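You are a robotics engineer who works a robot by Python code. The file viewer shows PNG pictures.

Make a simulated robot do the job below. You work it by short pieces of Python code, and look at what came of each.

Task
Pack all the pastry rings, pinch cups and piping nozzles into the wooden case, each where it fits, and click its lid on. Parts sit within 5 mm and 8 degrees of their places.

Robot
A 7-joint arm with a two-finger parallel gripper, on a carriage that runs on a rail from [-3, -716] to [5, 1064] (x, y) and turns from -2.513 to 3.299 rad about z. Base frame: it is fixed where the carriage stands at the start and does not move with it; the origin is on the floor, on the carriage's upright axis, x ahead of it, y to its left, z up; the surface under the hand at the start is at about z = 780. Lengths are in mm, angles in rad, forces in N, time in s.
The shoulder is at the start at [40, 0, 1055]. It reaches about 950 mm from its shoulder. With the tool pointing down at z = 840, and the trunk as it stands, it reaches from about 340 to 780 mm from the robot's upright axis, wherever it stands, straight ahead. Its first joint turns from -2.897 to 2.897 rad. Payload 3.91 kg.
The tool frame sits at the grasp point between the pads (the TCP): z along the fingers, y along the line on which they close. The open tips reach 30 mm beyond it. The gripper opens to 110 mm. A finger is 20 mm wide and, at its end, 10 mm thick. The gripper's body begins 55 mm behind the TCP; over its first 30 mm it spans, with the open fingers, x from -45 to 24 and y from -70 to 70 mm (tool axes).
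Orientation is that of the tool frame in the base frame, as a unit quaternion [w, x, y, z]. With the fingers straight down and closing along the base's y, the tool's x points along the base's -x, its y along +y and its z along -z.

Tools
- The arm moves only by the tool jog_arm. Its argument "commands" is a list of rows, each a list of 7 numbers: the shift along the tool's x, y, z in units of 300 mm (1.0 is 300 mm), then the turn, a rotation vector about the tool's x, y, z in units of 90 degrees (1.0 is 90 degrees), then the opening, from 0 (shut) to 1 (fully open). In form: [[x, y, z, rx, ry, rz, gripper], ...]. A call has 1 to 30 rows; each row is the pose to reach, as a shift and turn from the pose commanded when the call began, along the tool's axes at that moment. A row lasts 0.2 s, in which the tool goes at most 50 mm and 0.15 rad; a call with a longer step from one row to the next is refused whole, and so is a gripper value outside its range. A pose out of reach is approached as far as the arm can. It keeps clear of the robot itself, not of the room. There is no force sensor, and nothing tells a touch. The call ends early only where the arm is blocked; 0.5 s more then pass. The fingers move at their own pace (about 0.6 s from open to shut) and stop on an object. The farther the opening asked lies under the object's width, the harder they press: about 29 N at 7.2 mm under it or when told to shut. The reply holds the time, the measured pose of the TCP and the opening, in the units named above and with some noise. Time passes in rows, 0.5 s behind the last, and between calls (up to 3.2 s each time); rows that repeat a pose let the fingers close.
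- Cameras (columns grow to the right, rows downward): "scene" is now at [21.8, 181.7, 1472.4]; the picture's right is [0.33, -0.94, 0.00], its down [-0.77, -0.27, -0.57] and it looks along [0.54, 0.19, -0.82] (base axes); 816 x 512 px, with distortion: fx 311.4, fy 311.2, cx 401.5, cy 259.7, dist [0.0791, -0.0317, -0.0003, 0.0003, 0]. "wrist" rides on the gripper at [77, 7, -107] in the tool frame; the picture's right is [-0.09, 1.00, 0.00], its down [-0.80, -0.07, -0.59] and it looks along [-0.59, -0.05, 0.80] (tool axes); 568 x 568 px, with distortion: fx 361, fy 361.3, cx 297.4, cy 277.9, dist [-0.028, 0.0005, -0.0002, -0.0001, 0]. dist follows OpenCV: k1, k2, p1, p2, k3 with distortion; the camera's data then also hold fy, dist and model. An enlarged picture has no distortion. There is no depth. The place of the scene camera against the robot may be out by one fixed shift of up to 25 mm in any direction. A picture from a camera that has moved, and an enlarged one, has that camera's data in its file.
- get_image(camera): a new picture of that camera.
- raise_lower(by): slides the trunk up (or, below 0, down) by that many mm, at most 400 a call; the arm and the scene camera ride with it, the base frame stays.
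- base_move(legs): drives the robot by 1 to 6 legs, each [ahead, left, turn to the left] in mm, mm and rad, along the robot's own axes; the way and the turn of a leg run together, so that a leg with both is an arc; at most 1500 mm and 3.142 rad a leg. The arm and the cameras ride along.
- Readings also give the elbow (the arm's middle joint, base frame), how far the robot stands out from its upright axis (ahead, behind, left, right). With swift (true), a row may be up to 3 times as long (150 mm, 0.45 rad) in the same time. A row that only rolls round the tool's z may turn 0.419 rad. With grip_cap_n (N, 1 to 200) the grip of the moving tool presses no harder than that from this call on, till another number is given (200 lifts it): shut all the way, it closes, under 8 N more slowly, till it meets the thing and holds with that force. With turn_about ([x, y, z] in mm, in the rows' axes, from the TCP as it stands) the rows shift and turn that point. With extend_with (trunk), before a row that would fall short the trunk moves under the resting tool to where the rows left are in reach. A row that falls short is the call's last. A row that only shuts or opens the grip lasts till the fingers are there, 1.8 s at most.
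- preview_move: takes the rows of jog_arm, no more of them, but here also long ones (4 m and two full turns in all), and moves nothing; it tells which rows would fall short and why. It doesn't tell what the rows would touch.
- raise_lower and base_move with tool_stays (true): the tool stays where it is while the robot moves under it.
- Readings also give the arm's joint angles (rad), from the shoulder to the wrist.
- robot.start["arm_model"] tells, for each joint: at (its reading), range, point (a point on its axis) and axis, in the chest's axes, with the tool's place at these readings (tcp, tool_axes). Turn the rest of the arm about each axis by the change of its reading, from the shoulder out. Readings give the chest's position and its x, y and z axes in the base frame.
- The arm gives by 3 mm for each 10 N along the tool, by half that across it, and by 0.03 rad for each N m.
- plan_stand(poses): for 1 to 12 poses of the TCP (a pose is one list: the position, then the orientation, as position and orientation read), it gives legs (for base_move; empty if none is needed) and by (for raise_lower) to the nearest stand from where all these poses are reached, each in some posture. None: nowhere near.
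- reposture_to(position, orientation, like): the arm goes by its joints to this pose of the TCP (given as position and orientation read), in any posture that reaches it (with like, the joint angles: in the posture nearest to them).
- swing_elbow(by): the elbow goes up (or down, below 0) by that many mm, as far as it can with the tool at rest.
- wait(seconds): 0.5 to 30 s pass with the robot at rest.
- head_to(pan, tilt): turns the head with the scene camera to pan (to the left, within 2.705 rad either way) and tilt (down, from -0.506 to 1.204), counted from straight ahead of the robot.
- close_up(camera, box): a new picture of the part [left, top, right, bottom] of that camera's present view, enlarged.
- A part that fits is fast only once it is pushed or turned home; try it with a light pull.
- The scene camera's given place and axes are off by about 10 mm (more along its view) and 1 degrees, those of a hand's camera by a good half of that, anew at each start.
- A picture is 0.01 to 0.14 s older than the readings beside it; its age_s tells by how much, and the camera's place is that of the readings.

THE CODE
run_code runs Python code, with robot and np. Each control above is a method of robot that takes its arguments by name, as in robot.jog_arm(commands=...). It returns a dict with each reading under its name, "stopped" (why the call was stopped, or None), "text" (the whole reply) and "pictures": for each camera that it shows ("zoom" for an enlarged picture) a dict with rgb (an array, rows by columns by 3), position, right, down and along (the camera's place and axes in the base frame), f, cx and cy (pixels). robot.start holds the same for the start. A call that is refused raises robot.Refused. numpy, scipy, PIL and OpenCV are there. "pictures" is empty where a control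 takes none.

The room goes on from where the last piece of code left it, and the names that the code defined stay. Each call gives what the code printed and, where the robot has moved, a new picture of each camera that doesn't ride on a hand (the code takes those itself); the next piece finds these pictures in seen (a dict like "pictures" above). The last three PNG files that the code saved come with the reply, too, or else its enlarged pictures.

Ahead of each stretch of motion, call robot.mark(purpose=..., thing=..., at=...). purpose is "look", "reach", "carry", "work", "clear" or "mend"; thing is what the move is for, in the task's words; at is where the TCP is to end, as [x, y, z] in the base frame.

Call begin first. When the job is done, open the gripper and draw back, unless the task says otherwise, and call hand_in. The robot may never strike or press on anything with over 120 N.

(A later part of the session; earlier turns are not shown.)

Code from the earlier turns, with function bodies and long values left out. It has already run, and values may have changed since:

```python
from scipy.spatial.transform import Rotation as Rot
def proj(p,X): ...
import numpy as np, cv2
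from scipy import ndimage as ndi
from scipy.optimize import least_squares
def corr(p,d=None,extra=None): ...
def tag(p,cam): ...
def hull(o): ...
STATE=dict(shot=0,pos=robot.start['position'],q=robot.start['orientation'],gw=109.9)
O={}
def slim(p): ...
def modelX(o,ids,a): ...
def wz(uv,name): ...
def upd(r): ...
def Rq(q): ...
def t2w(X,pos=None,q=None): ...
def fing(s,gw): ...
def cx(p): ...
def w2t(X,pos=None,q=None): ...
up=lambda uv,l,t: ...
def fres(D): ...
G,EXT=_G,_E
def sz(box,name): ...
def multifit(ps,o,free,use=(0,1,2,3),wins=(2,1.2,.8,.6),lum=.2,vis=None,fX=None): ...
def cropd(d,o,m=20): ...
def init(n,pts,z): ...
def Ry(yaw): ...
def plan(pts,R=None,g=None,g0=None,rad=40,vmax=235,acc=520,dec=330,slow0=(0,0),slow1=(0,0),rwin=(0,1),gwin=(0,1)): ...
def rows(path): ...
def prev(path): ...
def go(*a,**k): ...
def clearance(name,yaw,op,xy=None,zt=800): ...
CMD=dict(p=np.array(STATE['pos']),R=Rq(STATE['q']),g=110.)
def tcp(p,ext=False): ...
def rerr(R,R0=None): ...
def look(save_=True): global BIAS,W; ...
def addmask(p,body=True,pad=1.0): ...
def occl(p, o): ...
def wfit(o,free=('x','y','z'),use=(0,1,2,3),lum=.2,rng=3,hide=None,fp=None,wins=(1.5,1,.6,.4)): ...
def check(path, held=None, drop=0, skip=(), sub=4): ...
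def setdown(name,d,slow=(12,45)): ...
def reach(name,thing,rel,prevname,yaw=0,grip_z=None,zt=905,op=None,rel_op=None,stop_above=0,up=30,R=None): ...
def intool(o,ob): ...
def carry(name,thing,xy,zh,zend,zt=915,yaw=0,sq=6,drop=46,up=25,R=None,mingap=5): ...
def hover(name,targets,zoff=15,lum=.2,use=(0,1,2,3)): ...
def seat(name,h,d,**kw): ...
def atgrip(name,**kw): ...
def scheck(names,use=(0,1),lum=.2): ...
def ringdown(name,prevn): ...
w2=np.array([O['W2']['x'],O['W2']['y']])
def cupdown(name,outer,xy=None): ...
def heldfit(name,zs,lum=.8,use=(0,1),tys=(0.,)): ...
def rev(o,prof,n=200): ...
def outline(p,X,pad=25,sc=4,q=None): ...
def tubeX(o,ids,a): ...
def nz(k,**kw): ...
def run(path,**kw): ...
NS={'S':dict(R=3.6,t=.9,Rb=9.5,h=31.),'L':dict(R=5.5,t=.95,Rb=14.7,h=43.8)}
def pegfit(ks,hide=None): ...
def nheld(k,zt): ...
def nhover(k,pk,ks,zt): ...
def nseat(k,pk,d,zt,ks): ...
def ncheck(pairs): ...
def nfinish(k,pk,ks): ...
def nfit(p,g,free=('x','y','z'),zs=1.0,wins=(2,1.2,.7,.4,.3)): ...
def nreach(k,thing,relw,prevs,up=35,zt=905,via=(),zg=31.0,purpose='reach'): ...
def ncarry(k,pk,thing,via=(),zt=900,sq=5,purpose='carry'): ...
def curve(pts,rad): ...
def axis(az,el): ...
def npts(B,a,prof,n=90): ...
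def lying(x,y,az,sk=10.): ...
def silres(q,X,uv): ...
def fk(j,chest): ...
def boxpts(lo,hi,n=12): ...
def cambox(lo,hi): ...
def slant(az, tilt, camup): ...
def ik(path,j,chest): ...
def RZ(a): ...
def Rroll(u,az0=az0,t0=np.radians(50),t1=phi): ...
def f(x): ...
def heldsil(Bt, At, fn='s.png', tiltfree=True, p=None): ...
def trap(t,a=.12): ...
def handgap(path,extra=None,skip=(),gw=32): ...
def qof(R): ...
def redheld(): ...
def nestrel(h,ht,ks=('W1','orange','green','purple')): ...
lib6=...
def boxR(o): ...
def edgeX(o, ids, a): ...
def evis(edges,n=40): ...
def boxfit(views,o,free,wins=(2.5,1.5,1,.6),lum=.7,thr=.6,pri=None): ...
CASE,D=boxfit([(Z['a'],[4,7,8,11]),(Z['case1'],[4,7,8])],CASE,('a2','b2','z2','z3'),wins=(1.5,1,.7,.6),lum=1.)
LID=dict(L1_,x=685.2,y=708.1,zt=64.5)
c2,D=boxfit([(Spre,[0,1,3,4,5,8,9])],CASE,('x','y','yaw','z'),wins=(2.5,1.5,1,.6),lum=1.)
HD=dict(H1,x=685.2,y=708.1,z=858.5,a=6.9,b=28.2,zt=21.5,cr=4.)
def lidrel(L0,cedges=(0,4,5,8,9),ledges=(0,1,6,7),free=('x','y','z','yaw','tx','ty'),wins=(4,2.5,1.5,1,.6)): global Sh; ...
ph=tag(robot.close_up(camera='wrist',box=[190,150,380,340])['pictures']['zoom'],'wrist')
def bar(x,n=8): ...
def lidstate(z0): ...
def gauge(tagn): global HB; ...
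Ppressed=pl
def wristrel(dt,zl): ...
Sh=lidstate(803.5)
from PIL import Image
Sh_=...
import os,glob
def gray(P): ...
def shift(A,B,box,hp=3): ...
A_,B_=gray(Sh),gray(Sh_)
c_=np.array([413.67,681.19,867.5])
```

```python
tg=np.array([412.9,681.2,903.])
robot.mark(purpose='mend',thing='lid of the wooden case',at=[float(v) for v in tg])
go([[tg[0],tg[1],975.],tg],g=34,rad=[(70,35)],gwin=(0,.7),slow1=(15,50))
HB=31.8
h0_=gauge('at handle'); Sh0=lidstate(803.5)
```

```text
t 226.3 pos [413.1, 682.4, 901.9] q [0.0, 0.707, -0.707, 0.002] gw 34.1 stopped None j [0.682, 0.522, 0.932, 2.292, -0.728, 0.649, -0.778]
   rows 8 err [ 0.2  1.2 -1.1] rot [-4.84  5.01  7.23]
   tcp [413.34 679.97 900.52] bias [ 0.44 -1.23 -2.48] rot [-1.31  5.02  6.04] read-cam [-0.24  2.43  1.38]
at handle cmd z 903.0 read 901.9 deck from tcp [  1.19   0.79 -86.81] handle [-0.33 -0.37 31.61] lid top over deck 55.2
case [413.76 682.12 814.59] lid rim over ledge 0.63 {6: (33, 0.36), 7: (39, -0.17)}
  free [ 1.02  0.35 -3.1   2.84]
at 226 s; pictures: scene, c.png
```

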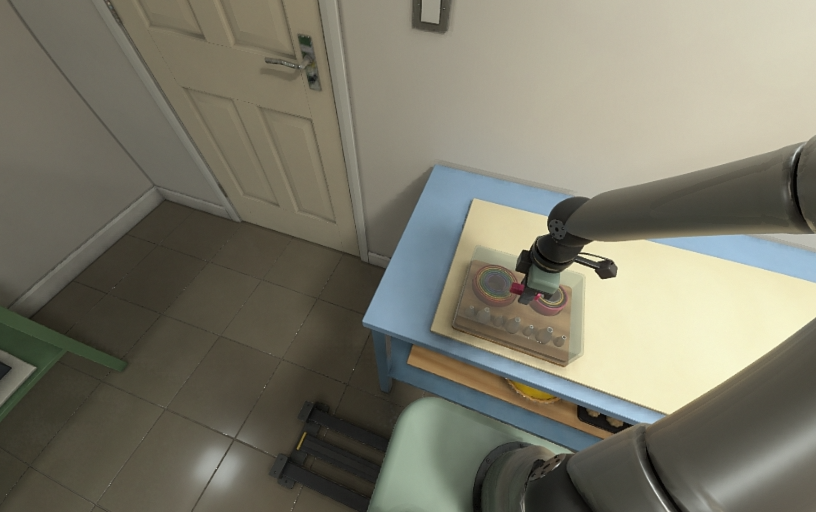

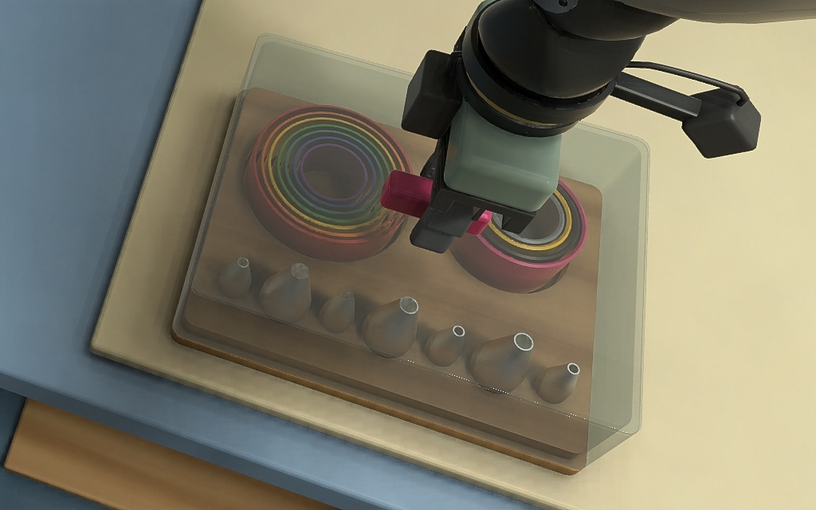

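```python
def hyaw():
    ph_=tag(robot.close_up(camera='wrist',box=[190,150,380,340])['pictures']['zoom'],'wrist'); pos,R=tcp(ph_)
    hd=dict(HD,x=pos[0],y=pos[1]+.8,z=pos[2]-HB,yaw=-5.,a=8.4,cr=5.)
    H2,D=boxfit([(ph_,[4,5,6,3])],hd,('x','y','z','yaw'),wins=(2.5,1.5,.8,.4),lum=.2,thr=2)
    ty=Rot.from_matrix(R@Ry(90).T).as_rotvec()*1000
    print('tool rot vs upright',np.round(ty,1),'handle yaw',round(H2['yaw'],1),'handle-tool yaw',round(H2['yaw']-ty[2],1)); return ph_
ph_=hyaw(); Image.fromarray(ph_['rgb']).save('h.png')
# the same for the stored gripped picture
pos,R=tcp(ph); H2,D=boxfit([(ph,[4,5,6,3])],dict(HD,x=pos[0],y=pos[1]+.8,z=pos[2]-32.75,yaw=-5.,a=8.4,cr=5.),('x','y','z','yaw'),wins=(2.5,1.5,.8,.4),lum=.2,thr=2)
ty=Rot.from_matrix(R@Ry(90).T).as_rotvec()*1000; print('gripped ref',np.round(ty,1),round(H2['yaw']-ty[2],1))
print('cmd rot',Rot.from_matrix(CMD['R']@Ry(90).T).as_rotvec()*1000)
cw,li=wristrel(np.array([1.19,.79,-86.81]),-9.5)
```

```text
tool rot vs upright [ 0.7 -2.8 -1.2] handle yaw -3.8 handle-tool yaw -2.6
gripped ref [ 5.1 -0.9 -5.7] -10.2
cmd rot [ 2.   -7.82 -7.24]
deck from tcp [  0.93   0.54 -86.88] -3.8 {0: (34, -0.0), 1: (14, 0.02), 2: (29, -0.01)}
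lid-deck [-0.01 -0.08 -9.44] a 95.79 {0: (21, -0.0), 1: (12, -0.02), 2: (7, 0.06)}
at 226 s; pictures: h.png, s.png
```

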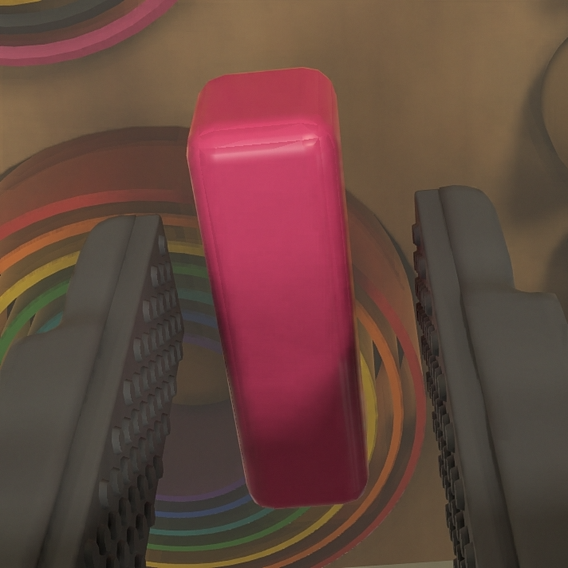

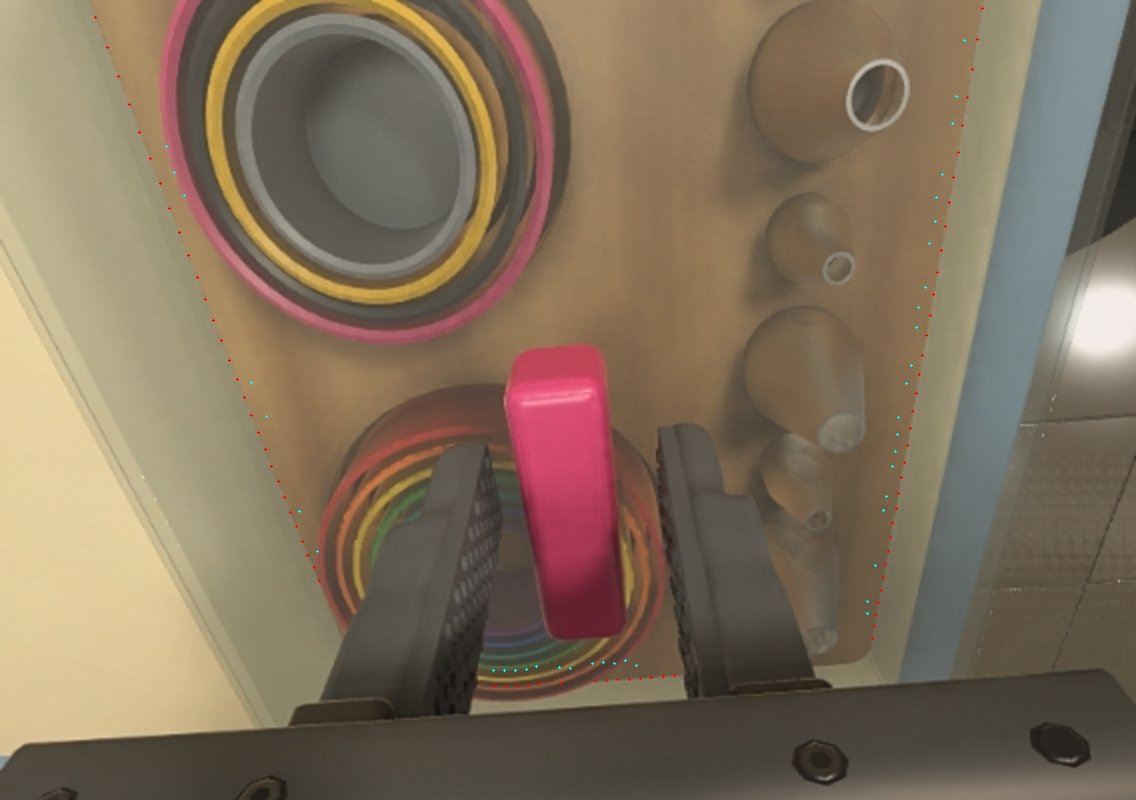

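```python
c=CMD['p'].copy()+[.6,0,-.4]; Rg=RZ(.003)@CMD['R']
robot.mark(purpose='mend',thing='lid of the wooden case',at=[float(c[0]),float(c[1]),float(c[2]+40)])
run([(c,Rg,24.),(c,Rg,0.),(c,Rg,0.)])
h1_=gauge('gripped'); hyaw()
assert abs(STATE['gw']-16)<4
cG=CMD['p'].copy()
go([cG+[0,0,40]],vmax=90,slow0=(12,35))
h2_=gauge('clear'); hyaw()
zl=h2_[0]-h2_[1][2]-64.75
cw,li=wristrel(np.array([.3,.5,-h2_[0]]),zl)
```

```text
t 227.2 pos [413.1, 679.9, 902.5] q [0.0, 0.707, -0.707, 0.002] gw 17.6 stopped None j [0.682, 0.524, 0.93, 2.286, -0.728, 0.653, -0.782]
   rows 3 err [-0.4 -1.3 -0.1] rot [-4.85  5.    4.23]
   tcp [415.73 679.02 901.27] bias [ 2.23 -2.18 -1.33] rot [-0.59  5.61 -0.25] read-cam [-2.63  0.88  1.23]
gripped cmd z 902.6 read 902.5 deck from tcp [ -0.09   1.52 -86.97] handle [-1.07  0.2  31.78] lid top over deck 55.19
tool rot vs upright [ 1.4 -2.2 -4.5] handle yaw -13.4 handle-tool yaw -8.9
t 228.5 pos [413.9, 680.7, 942.2] q [-0.001, 0.707, -0.707, 0.002] gw 17.6 stopped None j [0.803, 0.452, 1.07, 2.265, -0.609, 0.74, -0.878]
   rows 5 err [ 0.4 -0.5 -0.4] rot [-3.44  3.58  4.23]
   tcp [415.22 680.54 940.63] bias [ 1.72 -0.66 -1.97] rot [-1.37  3.8   1.06] read-cam [-1.32  0.16  1.57]
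clear cmd z 942.6 read 942.2 deck from tcp [   0.16    0.99 -126.45] handle [-1.09  0.23 31.76] lid top over deck 94.68
tool rot vs upright [ 0.6 -4.  -3.2] handle yaw -15.8 handle-tool yaw -12.6
deck from tcp [  -0.28    0.61 -125.82] -5.5 {0: (34, -0.0), 1: (5, -0.03), 2: (34, 0.01)}
lid-deck [0.17 0.51 1.25] a 95.74 {0: (34, 0.01), 1: (12, 0.0), 2: (34, 0.0)}
at 229 s; pictures: scene, s.png
```

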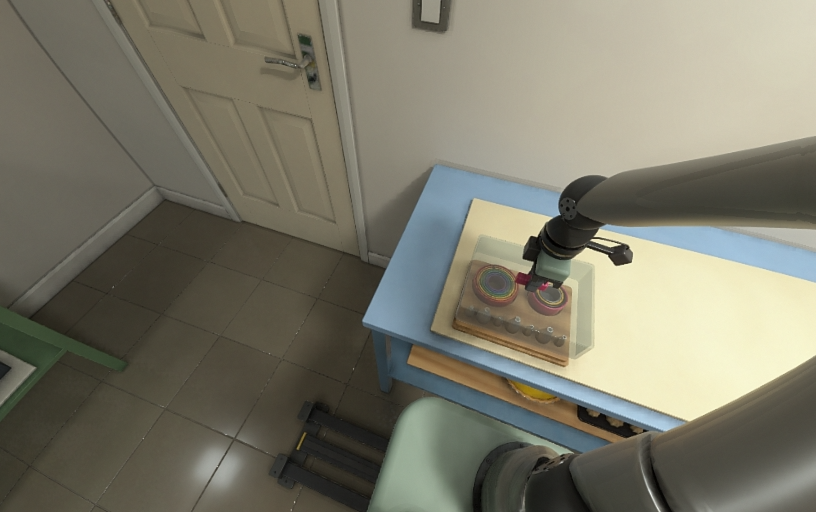

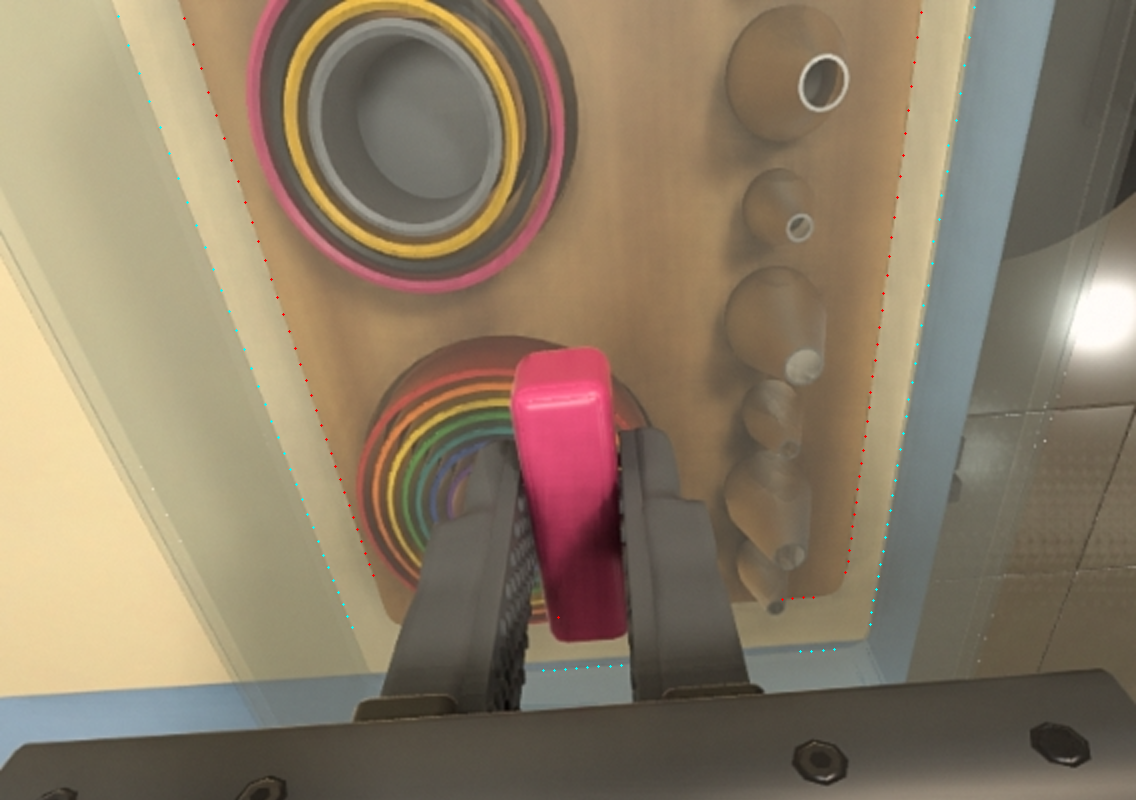

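```python
xyM=cG[:2]+[0,-.3]
robot.mark(purpose='work',thing='lid of the wooden case',at=[float(xyM[0]),float(xyM[1]),898.])
go([[xyM[0],xyM[1],902.2]],vmax=90,slow1=(16,30))
h3_=gauge('set on')
assert h3_[0]-h3_[1][2]<56.3
go([[xyM[0],xyM[1],885.5]],g0=23,vmax=25)
HB=30.2
h4_=gauge('pressed')
go([[xyM[0],xyM[1],902.6]],vmax=30)
HB=32.
h5_=gauge('eased'); Sh1=lidstate(803.5)
```

```text
t 230.0 pos [413.8, 680.3, 902.0] q [0.0, 0.707, -0.707, 0.002] gw 17.6 stopped None j [0.688, 0.525, 0.939, 2.286, -0.73, 0.656, -0.777]
   rows 5 err [ 0.3 -0.6 -0.2] rot [-4.85  5.    4.23]
   tcp [415.59 678.7  900.79] bias [ 2.09 -2.2  -1.41] rot [-1.7   4.77  0.07] read-cam [-1.79  1.6   1.21]
set on cmd z 902.2 read 902.0 deck from tcp [ -0.16   1.28 -86.88] handle [-1.1   0.25 31.83] lid top over deck 55.05
t 231.5 pos [414.1, 681.5, 899.5] q [0.0, 0.707, -0.707, 0.002] gw 22.9 stopped None j [0.674, 0.534, 0.925, 2.281, -0.738, 0.654, -0.771]
   rows 5 err [ 0.6  0.6 14. ] rot [-4.85  5.    4.23]
   tcp [415.27 680.53 899.45] bias [ 1.77 -0.37 13.95] rot [-2.35  4.04  0.1 ] read-cam [-1.17  0.97  0.05]
pressed cmd z 885.5 read 899.5 deck from tcp [ -0.19   1.15 -84.97] handle [-0.94  0.61 29.89] lid top over deck 55.08
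t 232.6 pos [412.7, 681.1, 901.3] q [0.0, 0.707, -0.707, 0.002] gw 22.9 stopped None j [0.686, 0.524, 0.934, 2.286, -0.724, 0.654, -0.782]
   rows 4 err [-0.8  0.2 -1.3] rot [-4.85  5.    4.23]
   tcp [415.21 679.87 899.43] bias [ 1.71 -1.03 -3.17] rot [-1.15  4.99  0.85] read-cam [-2.51  1.23  1.87]
eased cmd z 902.6 read 901.3 deck from tcp [ -0.12   1.17 -86.36] handle [-0.89  0.55 31.25] lid top over deck 55.12
case [413.83 682.08 814.59] lid rim over ledge 0.54 {6: (30, 0.61), 7: (39, -0.2)}
  free [ 1.46  0.14 -1.5   4.19]
at 233 s; pictures: scene, c.png
```

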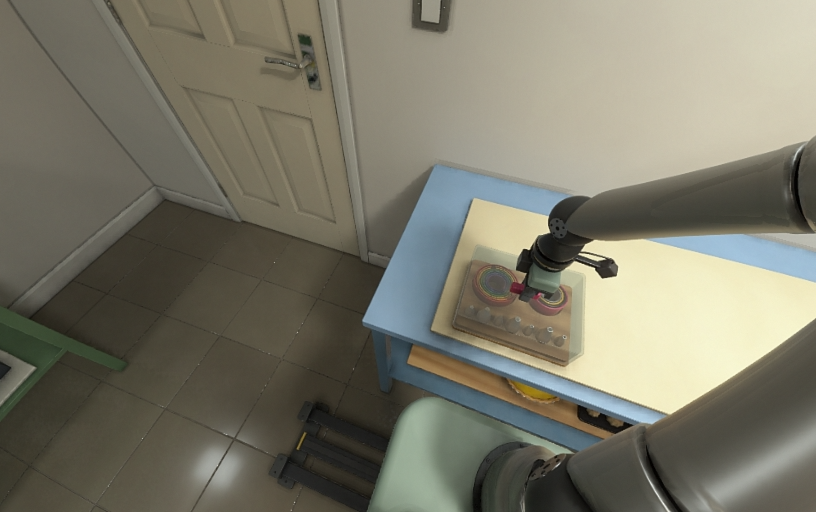

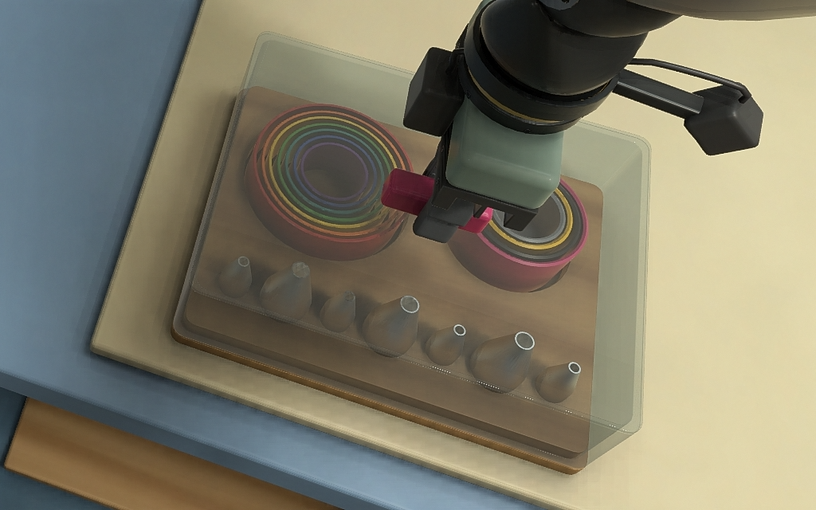

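```python
def prof(P):
    c3_,_=boxfit([(P,[2,3,4,8])],dict(c2),('x','y'),wins=(1.5,1,.6),lum=.6)
    o=dict(c3_); zs=np.arange(-12,14.01,.5); out=[]
    for z_ in zs:
        o['z2']=c2['z2']+z_
        u=proj(corr(P),edgeX(o,np.full(150,4),np.linspace(-.9,.9,150)))
        out.append([ndi.map_coordinates(P['rgb'][...,k].astype(float),[u[:,1],u[:,0]],order=1).mean() for k in range(3)])
    return zs,np.array(out)
res={}
for nm in ['Sh','Sh0','Sh1','Sh_','Spre']:
    try: res[nm]=prof(globals()[nm])
    except Exception as e_: print(nm,e_)
zs=res['Sh'][0]
print('z   ',*res.keys())
for i_,z_ in enumerate(zs):
    print(z_, *[ '(%3d %3d %3d)'%tuple(res[n_][1][i_]) for n_ in res])
print(NS)
A_=gray(Sh)
for n_ in ['Sh0','Sh1']:
  B_=gray(globals()[n_]); print(n_)
  for nm,box in dict(cups=(555,190,595,275),noz_r=(510,328,585,380),case_nr=(555,455,592,480),case_fr=(585,178,608,205),case_nl=(165,322,200,352),rings=(260,110,375,225),
    lid_fl=(248,28,285,55),lid_fr=(625,128,656,160),lid_nr=(622,410,646,440)).items():
    print('  ',nm,shift(A_,B_,box))
```

```text
z    Sh Sh0 Sh1 Sh_ Spre
-12.0 (126 118  92) (128 119  93) (127 119  93) (133 124  96) (115 107  83)
-11.5 (127 118  92) (128 119  93) (128 119  93) (133 123  96) (115 106  83)
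-11.0 (128 119  93) (129 120  94) (129 119  93) (133 124  97) (115 107  83)
-10.5 (129 119  94) (130 120  94) (129 119  93) (135 125  98) (116 107  84)
-10.0 (127 117  91) (128 117  91) (126 115  89) (135 124  98) (115 104  81)
-9.5 (120 108  83) (119 107  81) (117 104  79) (131 119  93) (108  96  73)
-9.0 (108  95  69) (106  93  67) (103  89  63) (121 108  81) ( 95  83  59)
-8.5 ( 93  79  53) ( 92  77  51) ( 89  74  48) (106  91  64) ( 82  68  44)
-8.0 ( 82  66  40) ( 82  65  39) ( 80  63  37) ( 91  75  48) ( 74  58  34)
-7.5 ( 77  60  33) ( 78  60  33) ( 77  59  33) ( 82  65  37) ( 72  55  30)
-7.0 ( 78  60  33) ( 79  60  33) ( 79  60  33) ( 80  61  34) ( 74  56  31)
-6.5 ( 81  62  35) ( 82  63  35) ( 83  63  35) ( 82  63  35) ( 78  59  33)
-6.0 ( 85  65  37) ( 86  65  37) ( 86  65  37) ( 86  66  37) ( 80  61  34)
-5.5 ( 87  66  38) ( 88  67  38) ( 88  67  38) ( 89  68  39) ( 82  62  35)
-5.0 ( 88  67  39) ( 89  68  39) ( 89  68  39) ( 91  69  40) ( 84  63  36)
-4.5 ( 90  68  39) ( 91  69  39) ( 91  69  40) ( 93  70  40) ( 85  65  37)
-4.0 ( 91  69  40) ( 92  70  40) ( 92  70  40) ( 94  71  41) ( 87  66  38)
-3.5 ( 93  71  40) ( 94  71  41) ( 94  71  41) ( 96  73  42) ( 88  67  38)
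-3.0 ( 94  72  41) ( 95  72  41) ( 95  72  41) ( 97  74  42) ( 90  68  39)
-2.5 ( 95  72  41) ( 96  73  41) ( 96  73  41) ( 99  75  43) ( 92  69  39)
-2.0 ( 95  72  41) ( 97  73  41) ( 97  73  41) ( 99  75  43) ( 92  69  39)
-1.5 ( 96  73  42) ( 99  75  42) ( 99  75  42) (100  75  42) ( 93  70  39)
-1.0 ( 99  76  44) (103  78  46) (104  79  46) (103  77  44) ( 96  72  40)
-0.5 (104  82  51) (109  84  52) (110  85  52) (107  82  48) (102  77  45)
0.0 (112  90  60) (115  91  59) (117  92  59) (114  89  55) (110  84  51)
0.5 (117  97  68) (119  96  64) (120  96  63) (120  95  62) (117  91  58)
1.0 (118  99  72) (120  98  68) (119  96  65) (122  98  66) (121  95  62)
1.5 (114  97  72) (118  97  69) (117  95  66) (120  98  68) (122  96  63)
2.0 (108  93  69) (114  96  70) (115  95  68) (116  96  67) (121  95  62)
2.5 (104  90  68) (110  93  70) (114  96  70) (112  93  67) (119  93  62)
3.0 (102  89  68) (106  91  69) (111  95  71) (108  91  67) (118  92  61)
3.5 (101  89  69) (102  89  68) (107  92  71) (105  89  67) (117  91  61)
4.0 (101  89  70) ( 99  87  68) (102  89  69) (101  87  67) (115  90  60)
4.5 (100  88  70) ( 97  86  68) ( 98  86  67) ( 99  86  66) (113  89  59)
5.0 ( 98  87  69) ( 96  85  68) ( 96  85  67) ( 97  85  66) (111  87  57)
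5.5 ( 97  86  68) ( 95  84  67) ( 94  84  67) ( 96  85  66) (108  85  56)
6.0 ( 95  84  67) ( 93  83  67) ( 93  83  66) ( 94  84  66) (106  82  54)
6.5 ( 94  83  66) ( 91  82  66) ( 91  82  66) ( 93  83  65) (103  80  52)
7.0 ( 92  82  65) ( 90  81  65) ( 90  81  65) ( 92  81  65) (101  78  51)
7.5 ( 92  82  65) ( 89  80  64) ( 89  80  64) ( 91  81  64) ( 99  77  49)
8.0 ( 91  81  65) ( 89  80  64) ( 88  79  64) ( 90  80  64) ( 97  75  48)
8.5 ( 90  80  64) ( 88  79  64) ( 88  79  63) ( 90  80  64) ( 96  74  47)
9.0 ( 89  79  63) ( 87  79  63) ( 87  78  63) ( 89  80  64) ( 95  73  47)
9.5 ( 87  77  61) ( 87  78  63) ( 87  78  63) ( 89  79  64) ( 94  73  46)
10.0 ( 85  75  60) ( 86  77  62) ( 86  78  63) ( 88  79  63) ( 93  72  46)
10.5 ( 83  73  58) ( 84  75  61) ( 85  76  62) ( 87  78  63) ( 91  71  45)
11.0 ( 80  71  56) ( 81  72  58) ( 82  74  59) ( 85  76  61) ( 89  68  42)
11.5 ( 77  68  53) ( 77  69  54) ( 78  69  55) ( 82  73  58) ( 85  64  38)
12.0 ( 74  65  51) ( 74  65  51) ( 74  65  51) ( 78  69  54) ( 80  60  33)
12.5 ( 72  63  49) ( 71  63  49) ( 71  63  49) ( 74  65  50) ( 77  57  30)
13.0 ( 71  62  48) ( 71  62  48) ( 70  62  48) ( 72  63  48) ( 76  56  29)
13.5 ( 71  62  48) ( 71  63  48) ( 71  62  48) ( 72  63  48) ( 78  57  30)
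14.0 ( 72  63  49) ( 73  64  49) ( 73  63  49) ( 73  64  49) ( 80  59  32)
{'S': {'R': 3.39, 't': 0.78, 'Rb': 9.5, 'h': 31.0}, 'L': {'R': 5.37, 't': 0.78, 'Rb': 14.7, 'h': 43.8}}
Sh0
   cups [-0.11  0.48  1.  ]
   noz_r [-0.03  0.49  1.  ]
   case_nr [-0.04  0.28  0.96]
   case_fr [-0.16  0.43  0.97]
   case_nl [0.24 0.3  0.98]
   rings [0.02 0.51 0.99]
   lid_fl [ 0.19 -0.64  0.95]
   lid_fr [ 0.57 -0.65  1.  ]
   lid_nr [ 0.73 -0.47  0.99]
Sh1
   cups [ 0.84 -0.49  0.98]
   noz_r [ 0.96 -0.47  0.98]
   case_nr [ 0.71 -0.41  0.95]
   case_fr [ 0.68 -0.64  0.97]
   case_nl [ 0.62 -0.57  0.97]
   rings [ 0.54 -0.61  0.99]
   lid_fl [ 0.77 -2.33  0.92]
   lid_fr [ 1.61 -2.05  0.99]
   lid_nr [ 1.66 -1.74  0.98]
at 233 s; pictures: none, as the robot has not moved
```

```python
c=np.array([xyM[0]-.3,xyM[1],901.6])
robot.mark(purpose='mend',thing='lid of the wooden case',at=[float(c[0]),float(c[1]),float(c[2]+70)])
run([(c,CMD['R'],0.),(c,CMD['R'],0.)])
HB=30.8
h6_=gauge('gripped')
cG=CMD['p'].copy()
go([cG+[0,0,2.]],vmax=15)
h7_=gauge('light pull')
if h7_[0]-h7_[1][2]>55.7:
    go([cG+[0,0,72]],vmax=120,slow0=(10,40))
    h8_=gauge('clear')
    cw,li=wristrel(np.array([.2,.6,-h8_[0]+.6]),h8_[0]-h8_[1][2]-64.75)
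```

```text
t 233.1 pos [412.7, 681.0, 901.0] q [0.0, 0.707, -0.707, 0.001] gw 18.0 stopped None j [0.684, 0.525, 0.932, 2.286, -0.726, 0.654, -0.782]
   rows 2 err [-0.5  0.1 -0.6] rot [-3.43  6.41  4.24]
   tcp [415.11 679.75 899.21] bias [ 1.91 -1.15 -2.39] rot [-1.32  5.98  0.81] read-cam [-2.41  1.25  1.79]
gripped cmd z 901.6 read 901.0 deck from tcp [ -0.04   1.25 -86.14] handle [-1.01  0.22 31.1 ] lid top over deck 55.04
t 233.5 pos [412.7, 681.0, 901.0] q [0.0, 0.707, -0.707, 0.001] gw 18.0 stopped None j [0.684, 0.524, 0.934, 2.286, -0.724, 0.654, -0.784]
   rows 1 err [-0.5  0.1 -2.6] rot [-3.43  6.41  4.24]
   tcp [415.17 679.77 899.22] bias [ 1.97 -1.13 -4.38] rot [-1.17  6.24  0.95] read-cam [-2.47  1.23  1.78]
light pull cmd z 903.6 read 901.0 deck from tcp [ -0.04   1.25 -86.14] handle [-1.01  0.22 31.11] lid top over deck 55.03
at 234 s; pictures: scene, 732_zoom.png, 733_zoom.png, 734_zoom.png
```

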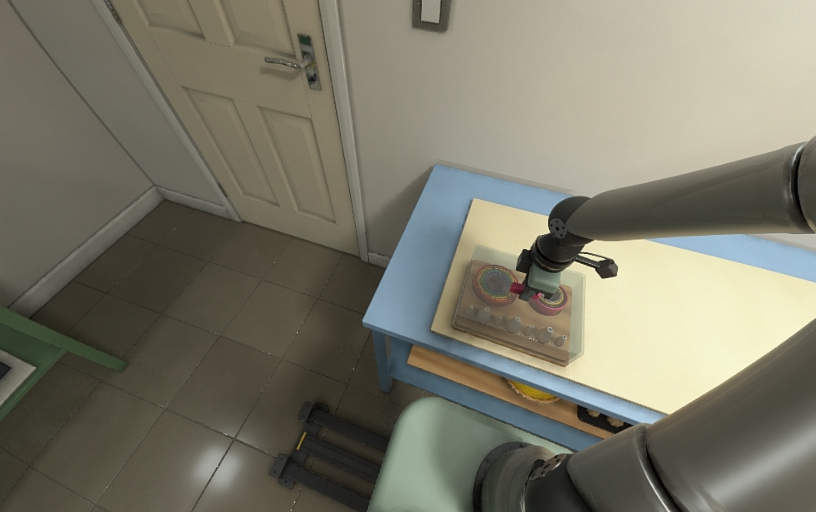

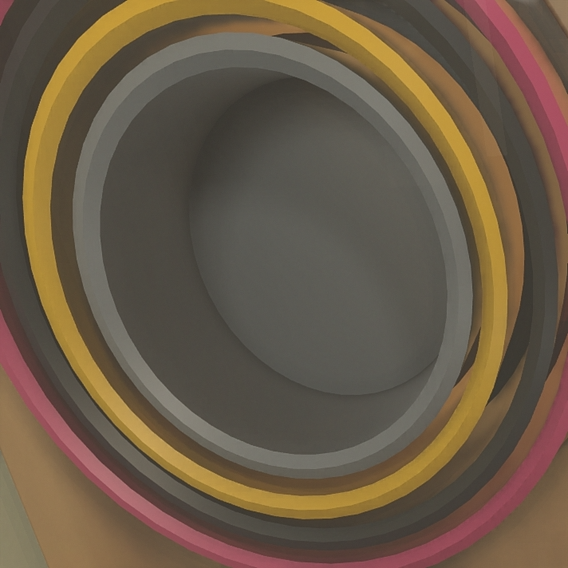

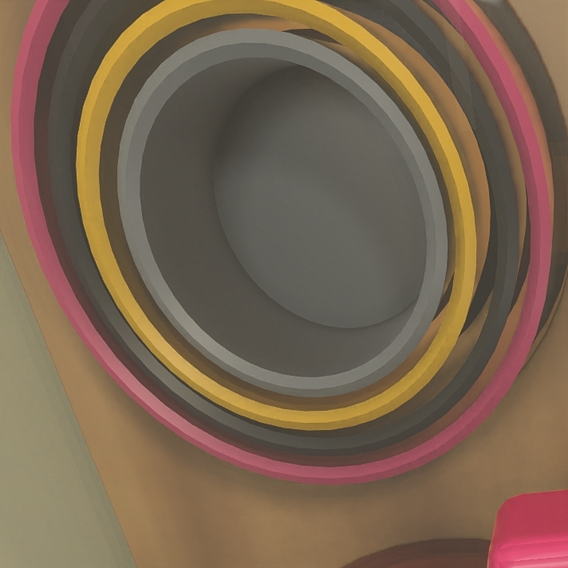

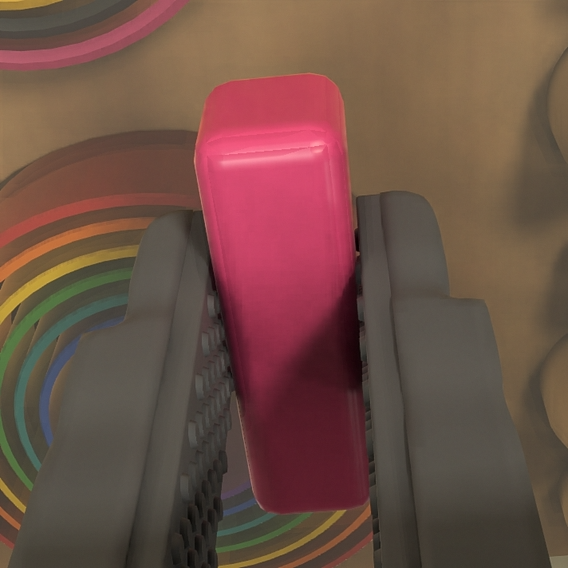

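```python
robot.mark(purpose='work',thing='lid of the wooden case',at=[float(cG[0]),float(cG[1]),float(cG[2]+4)])
go([cG+[0,0,3.3]],vmax=15)
h8_=gauge('pull 3.3'); Sh2=lidstate(803.5)
```

```text
t 234.1 pos [413.5, 681.0, 903.5] q [-0.001, 0.707, -0.707, 0.002] gw 18.0 stopped None j [0.691, 0.518, 0.937, 2.29, -0.721, 0.653, -0.785]
   rows 1 err [ 0.3  0.1 -1.4] rot [-3.44  3.58  4.23]
   tcp [414.65 679.33 901.65] bias [ 1.45 -1.57 -3.25] rot [-2.37  3.55 -0.28] read-cam [-1.15  1.67  1.85]
pull 3.3 cmd z 904.9 read 903.5 deck from tcp [  0.89   1.54 -87.85] handle [-1.04  0.26 31.16] lid top over deck 56.69
case [413.89 682.16 814.59] lid rim over ledge 2.7 {6: (32, 0.02), 7: (40, -0.0)}
  free [ 0.07  2.64 -0.85  1.69]
at 234 s; pictures: scene, c.png
```

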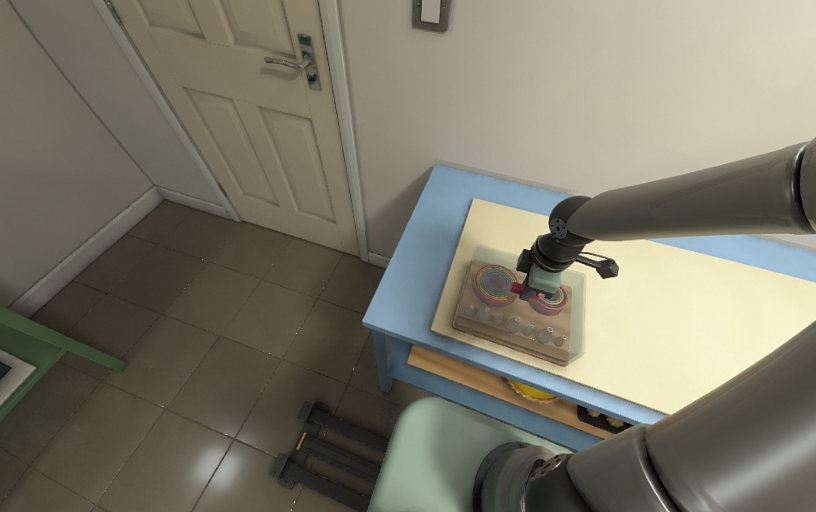

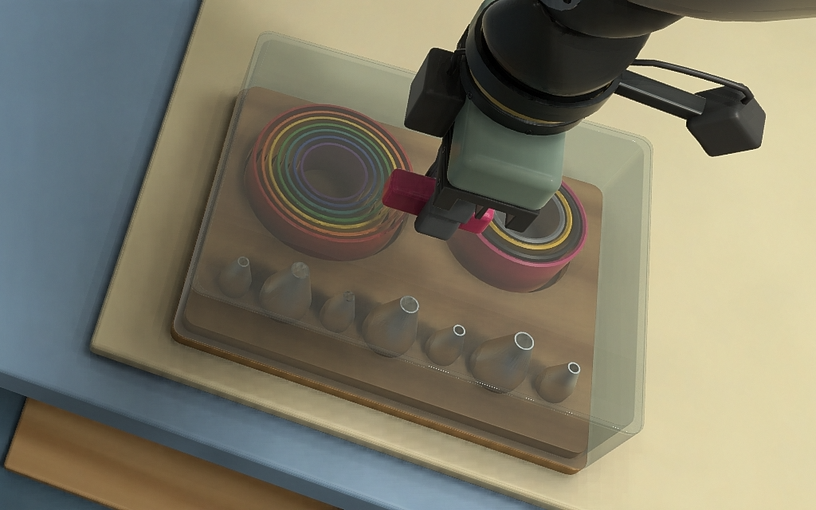

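```python
xyM=np.array([412.9,680.6])
robot.mark(purpose='mend',thing='lid of the wooden case',at=[float(xyM[0]),float(xyM[1]),916.])
def off(tagn):
    global HB
    pos,R=look(False); zs=[]
    for k,xy_,z_ in(('pink',w2+[.3,.3],845.3),('gcup',w2+[0,.15],848.4),('ycup',w2+[.9,.5],847.4)):
        t,ob2=wfit(dict(O[k],x=xy_[0]+1,y=xy_[1]-1,z=z_),rng=2.5,use=(0,1),lum=.8); tt_,Rt=intool(t,ob2); zs.append(Rt@tt_+[CASE['x']-xy_[0],CASE['y']-xy_[1],G['zc']-z_])
    ph=tag(robot.close_up(camera='wrist',box=[190,150,380,340])['pictures']['zoom'],'wrist'); pos,R=tcp(ph)
    hd=dict(HD,x=pos[0],y=pos[1]+.8,z=pos[2]-HB,yaw=-5.,a=8.4,cr=5.)
    H2,D=boxfit([(ph,[4,5,6,3])],hd,('x','y','z','yaw'),wins=(2.5,1.5,.8,.4),lum=.2,thr=2); hh,Rt=intool(H2,D[0]); HB=hh[2]
    d=np.mean(zs,0); e=np.array([-hh[1]-d[0],-hh[0]-d[1],-d[2]-hh[2]])
    print(tagn,'cmd',np.round(CMD['p'],1),'deck',np.round(d,2),'handle',np.round(hh,2),'lid-deck',np.round(e,2),'hyaw',round(H2['yaw'],1),'tool',np.round(Rot.from_matrix(R@Ry(90).T).as_rotvec()*1000,1)); return e
go([[cG[0],cG[1],cG[2]+72]],vmax=130,slow0=(10,40))
e0=off('clear')
go([[xyM[0],xyM[1],916.5]],vmax=110)
e1=off('hover')
cw,li=wristrel(np.array([.5,.6,-(e1[2]+HB)+.4]),e1[2]-64.75)
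```

```text
t 235.4 pos [413.6, 681.3, 973.2] q [0.0, 0.707, -0.707, 0.002] gw 18.0 stopped None j [0.899, 0.394, 1.171, 2.239, -0.517, 0.806, -0.958]
   rows 5 err [ 0.4  0.4 -0.4] rot [-4.85  5.    4.23]
   tcp [415.31 680.84 971.56] bias [ 2.11 -0.06 -2.04] rot [-2.39  2.95  1.03] read-cam [-1.71  0.46  1.64]
clear cmd [413.2 680.9 973.6] deck [   0.69    1.64 -157.85] handle [-1.14  0.27 31.22] lid-deck [ -0.96  -0.5  126.63] hyaw -17.6 tool [-0.4 -4.9 -3.2]
t 236.6 pos [413.5, 680.0, 915.5] q [0.0, 0.707, -0.707, 0.002] gw 18.0 stopped None j [0.728, 0.501, 0.981, 2.281, -0.689, 0.682, -0.815]
   rows 4 err [ 0.6 -0.6 -1. ] rot [-4.85  5.    4.23]
   tcp [415.14 678.59 914.38] bias [ 2.24 -2.01 -2.12] rot [-1.77  5.61 -0.37] read-cam [-1.64  1.41  1.12]
hover cmd [412.9 680.6 916.5] deck [  -0.05    2.12 -100.02] handle [-1.08  0.21 31.28] lid-deck [-0.16 -1.05 68.75] hyaw -18.1 tool [ 0.2 -2.2 -4.6]
deck from tcp [  -0.17    2.25 -100.2 ] -6.2 {0: (34, -0.01), 1: (11, -0.05), 2: (34, 0.01)}
lid-deck [ 0.44 -0.19  1.09] a 95.77 {0: (29, 0.01), 1: (10, 0.02), 2: (34, 0.0)}
at 237 s; pictures: scene, s.png
```

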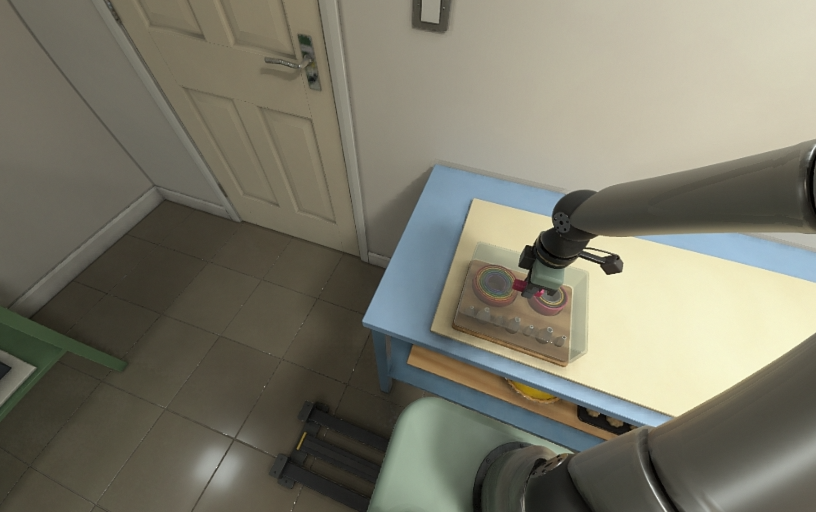

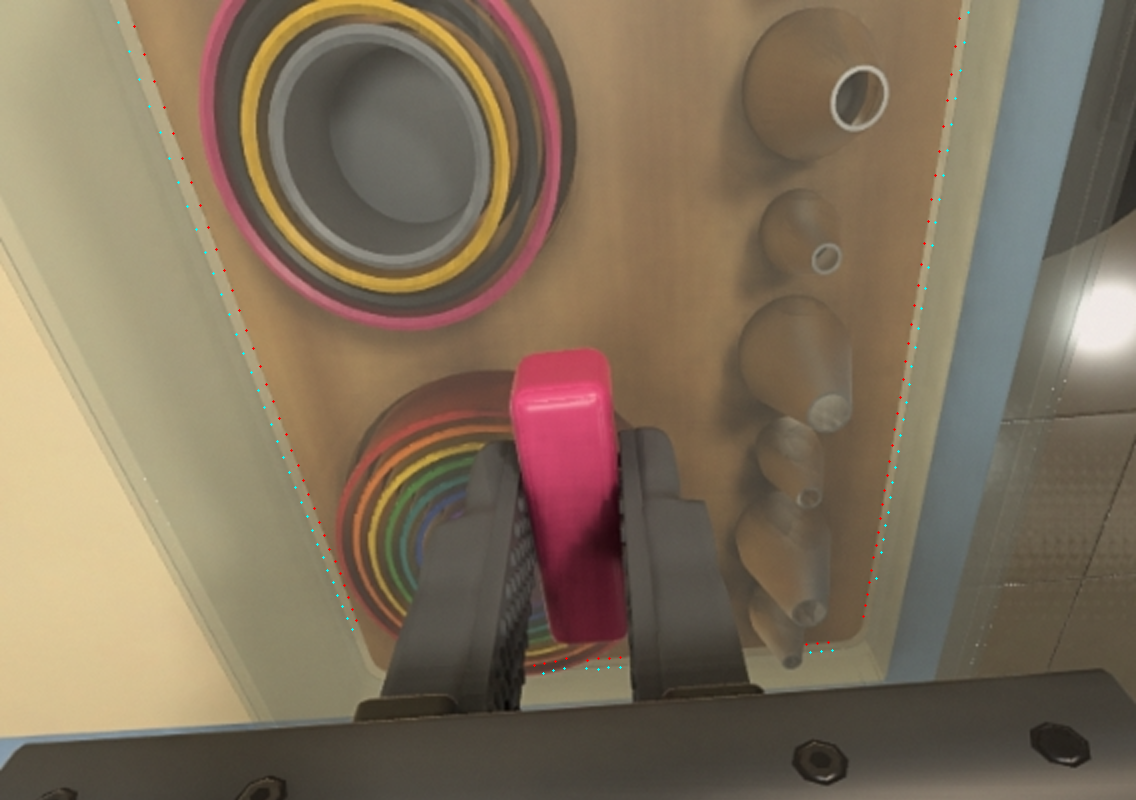

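```python
xyM=xyM+[-.6,.45]
robot.mark(purpose='work',thing='lid of the wooden case',at=[float(xyM[0]),float(xyM[1]),899.])
go([[xyM[0],xyM[1],914.5],[xyM[0],xyM[1],903.6]],R=RZ(-.001)@CMD['R'],rad=1.,vmax=28,rwin=(0,.25))
e2=off('over seat')
```

```text
t 237.5 pos [413.9, 681.3, 903.5] q [0.0, 0.707, -0.707, 0.002] gw 18.0 stopped None j [0.693, 0.522, 0.941, 2.29, -0.726, 0.654, -0.782]
   rows 3 err [ 1.6   0.25 -0.1 ] rot [-4.85  5.    5.23]
   tcp [414.55 678.92 901.88] bias [ 2.25 -2.13 -1.72] rot [-0.62  4.7   1.77] read-cam [-0.65  2.38  1.62]
over seat cmd [412.3 681.1 903.6] deck [  0.67   1.68 -88.04] handle [-0.99  0.24 31.08] lid-deck [-0.91 -0.69 56.95] hyaw -15.8 tool [ 1.4 -3.1 -3.5]
at 238 s; pictures: scene, 766_zoom.png, 767_zoom.png, 768_zoom.png
```

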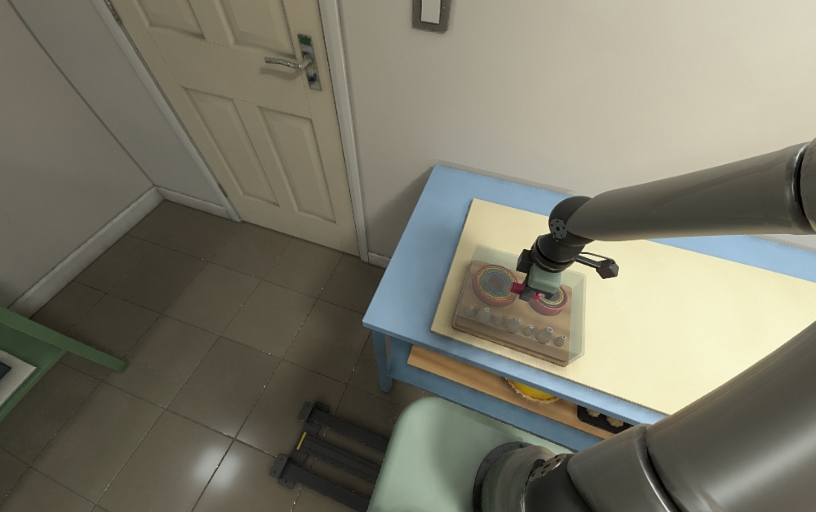

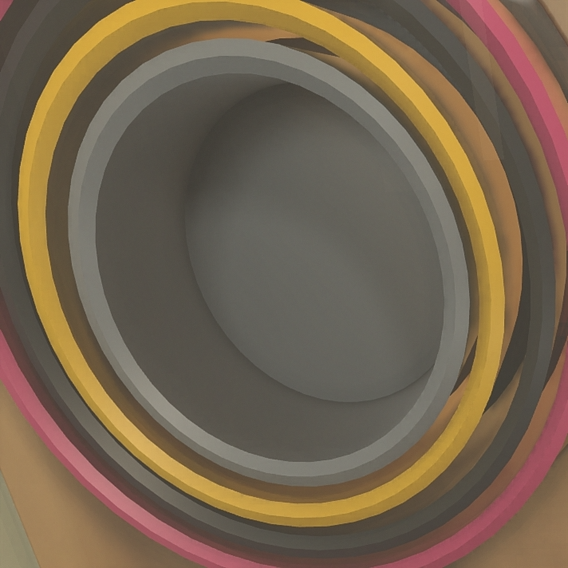

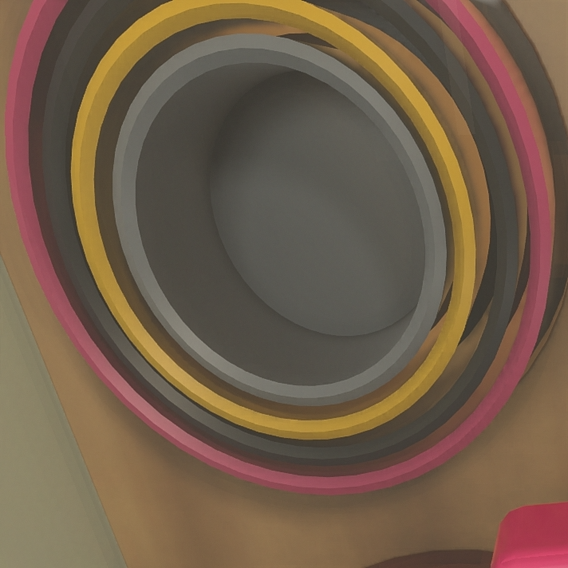

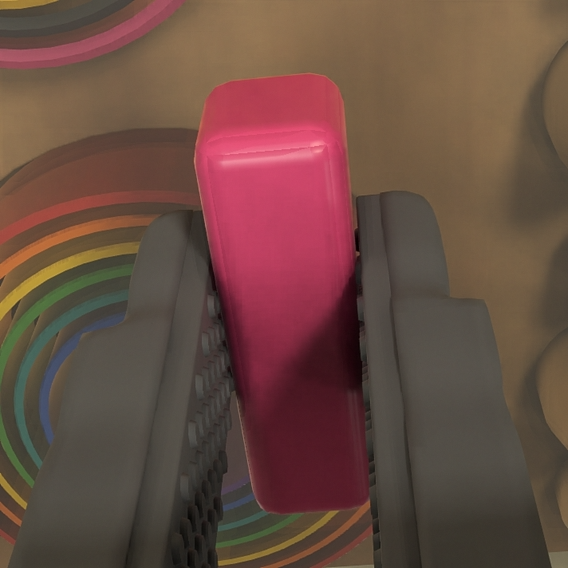

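```python
go([[xyM[0]+.1,xyM[1]+.05,886.3]],vmax=22)
e3=off('pressed')
```

```text
t 238.8 pos [413.5, 680.5, 899.9] q [0.0, 0.707, -0.707, 0.002] gw 18.0 stopped None j [0.672, 0.534, 0.92, 2.285, -0.74, 0.649, -0.77]
   rows 5 err [ 1.1 -0.6 13.6] rot [-4.85  5.    5.23]
   tcp [414.39 680.16 898.19] bias [ 1.99 -0.94 11.89] rot [-3.07  5.17  1.83] read-cam [-0.89  0.34  1.71]
pressed cmd [412.4 681.1 886.3] deck [  0.39   1.36 -83.92] handle [-1.    0.29 30.12] lid-deck [-0.68 -0.35 53.8 ] hyaw -13.0 tool [-1.1 -2.7 -3.4]
at 239 s; pictures: scene, 774_zoom.png, 775_zoom.png, 776_zoom.png
```

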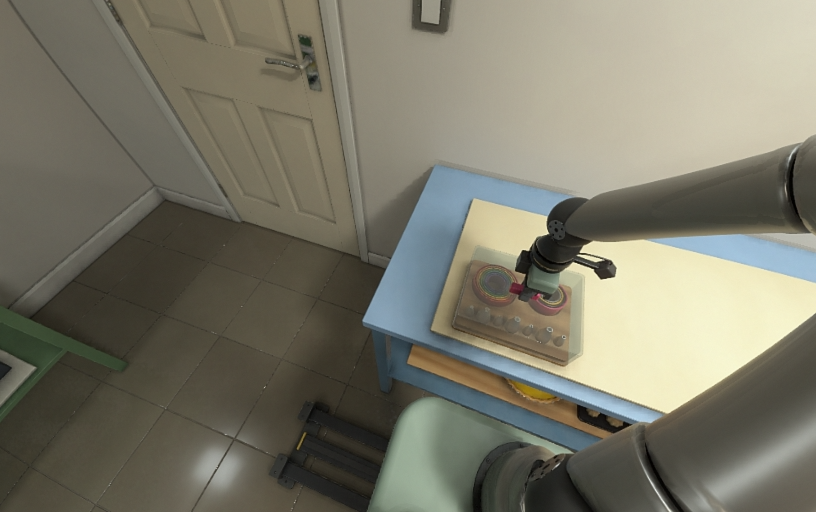

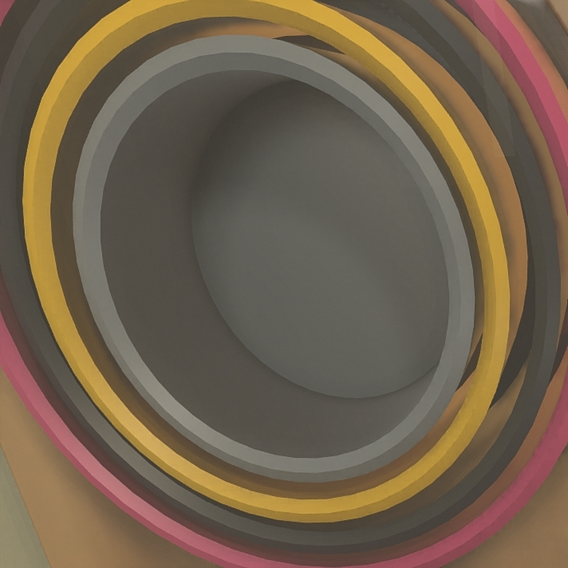

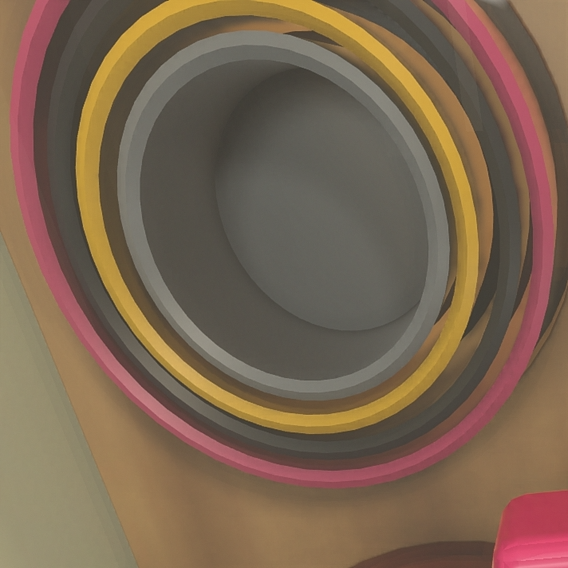

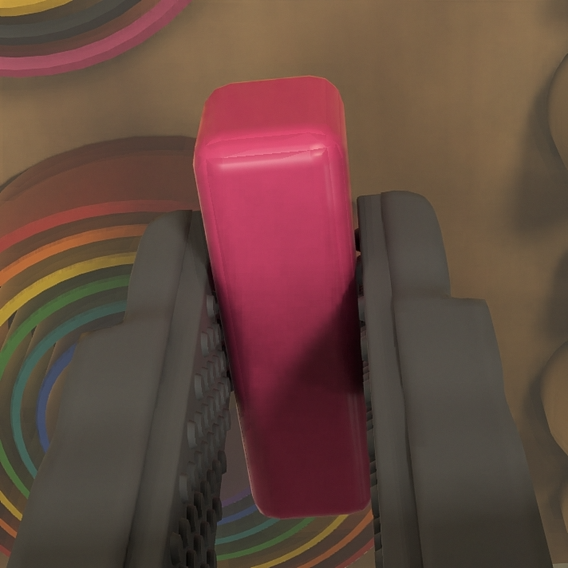

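```python
robot.mark(purpose='work',thing='lid of the wooden case',at=[float(xyM[0]),float(xyM[1]),900.])
go([[xyM[0]+.3,xyM[1],901.5]],vmax=28,slow1=(3,8))
e4=off('light pull'); Sh3=lidstate(803.5)
```

```text
t 240.5 pos [413.3, 680.4, 900.4] q [0.0, 0.707, -0.707, 0.002] gw 17.8 stopped None j [0.682, 0.525, 0.929, 2.292, -0.73, 0.648, -0.778]
   rows 5 err [ 0.7  -0.65 -1.1 ] rot [-4.85  5.    5.23]
   tcp [414.92 679.63 899.72] bias [ 2.32 -1.42 -1.78] rot [-1.38  4.77  0.74] read-cam [-1.62  0.77  0.68]
light pull cmd [412.6 681.1 901.5] deck [  0.88   1.62 -85.34] handle [-0.97  0.26 30.11] lid-deck [-1.15 -0.64 55.23] hyaw -17.1 tool [ 0.6 -3.1 -4.5]
case [413.7  682.07 814.59] lid rim over ledge 1.15 {6: (28, 0.0), 7: (40, -0.03)}
  free [ 0.11  1.08 -0.88  0.66]
at 240 s; pictures: scene, c.png
```

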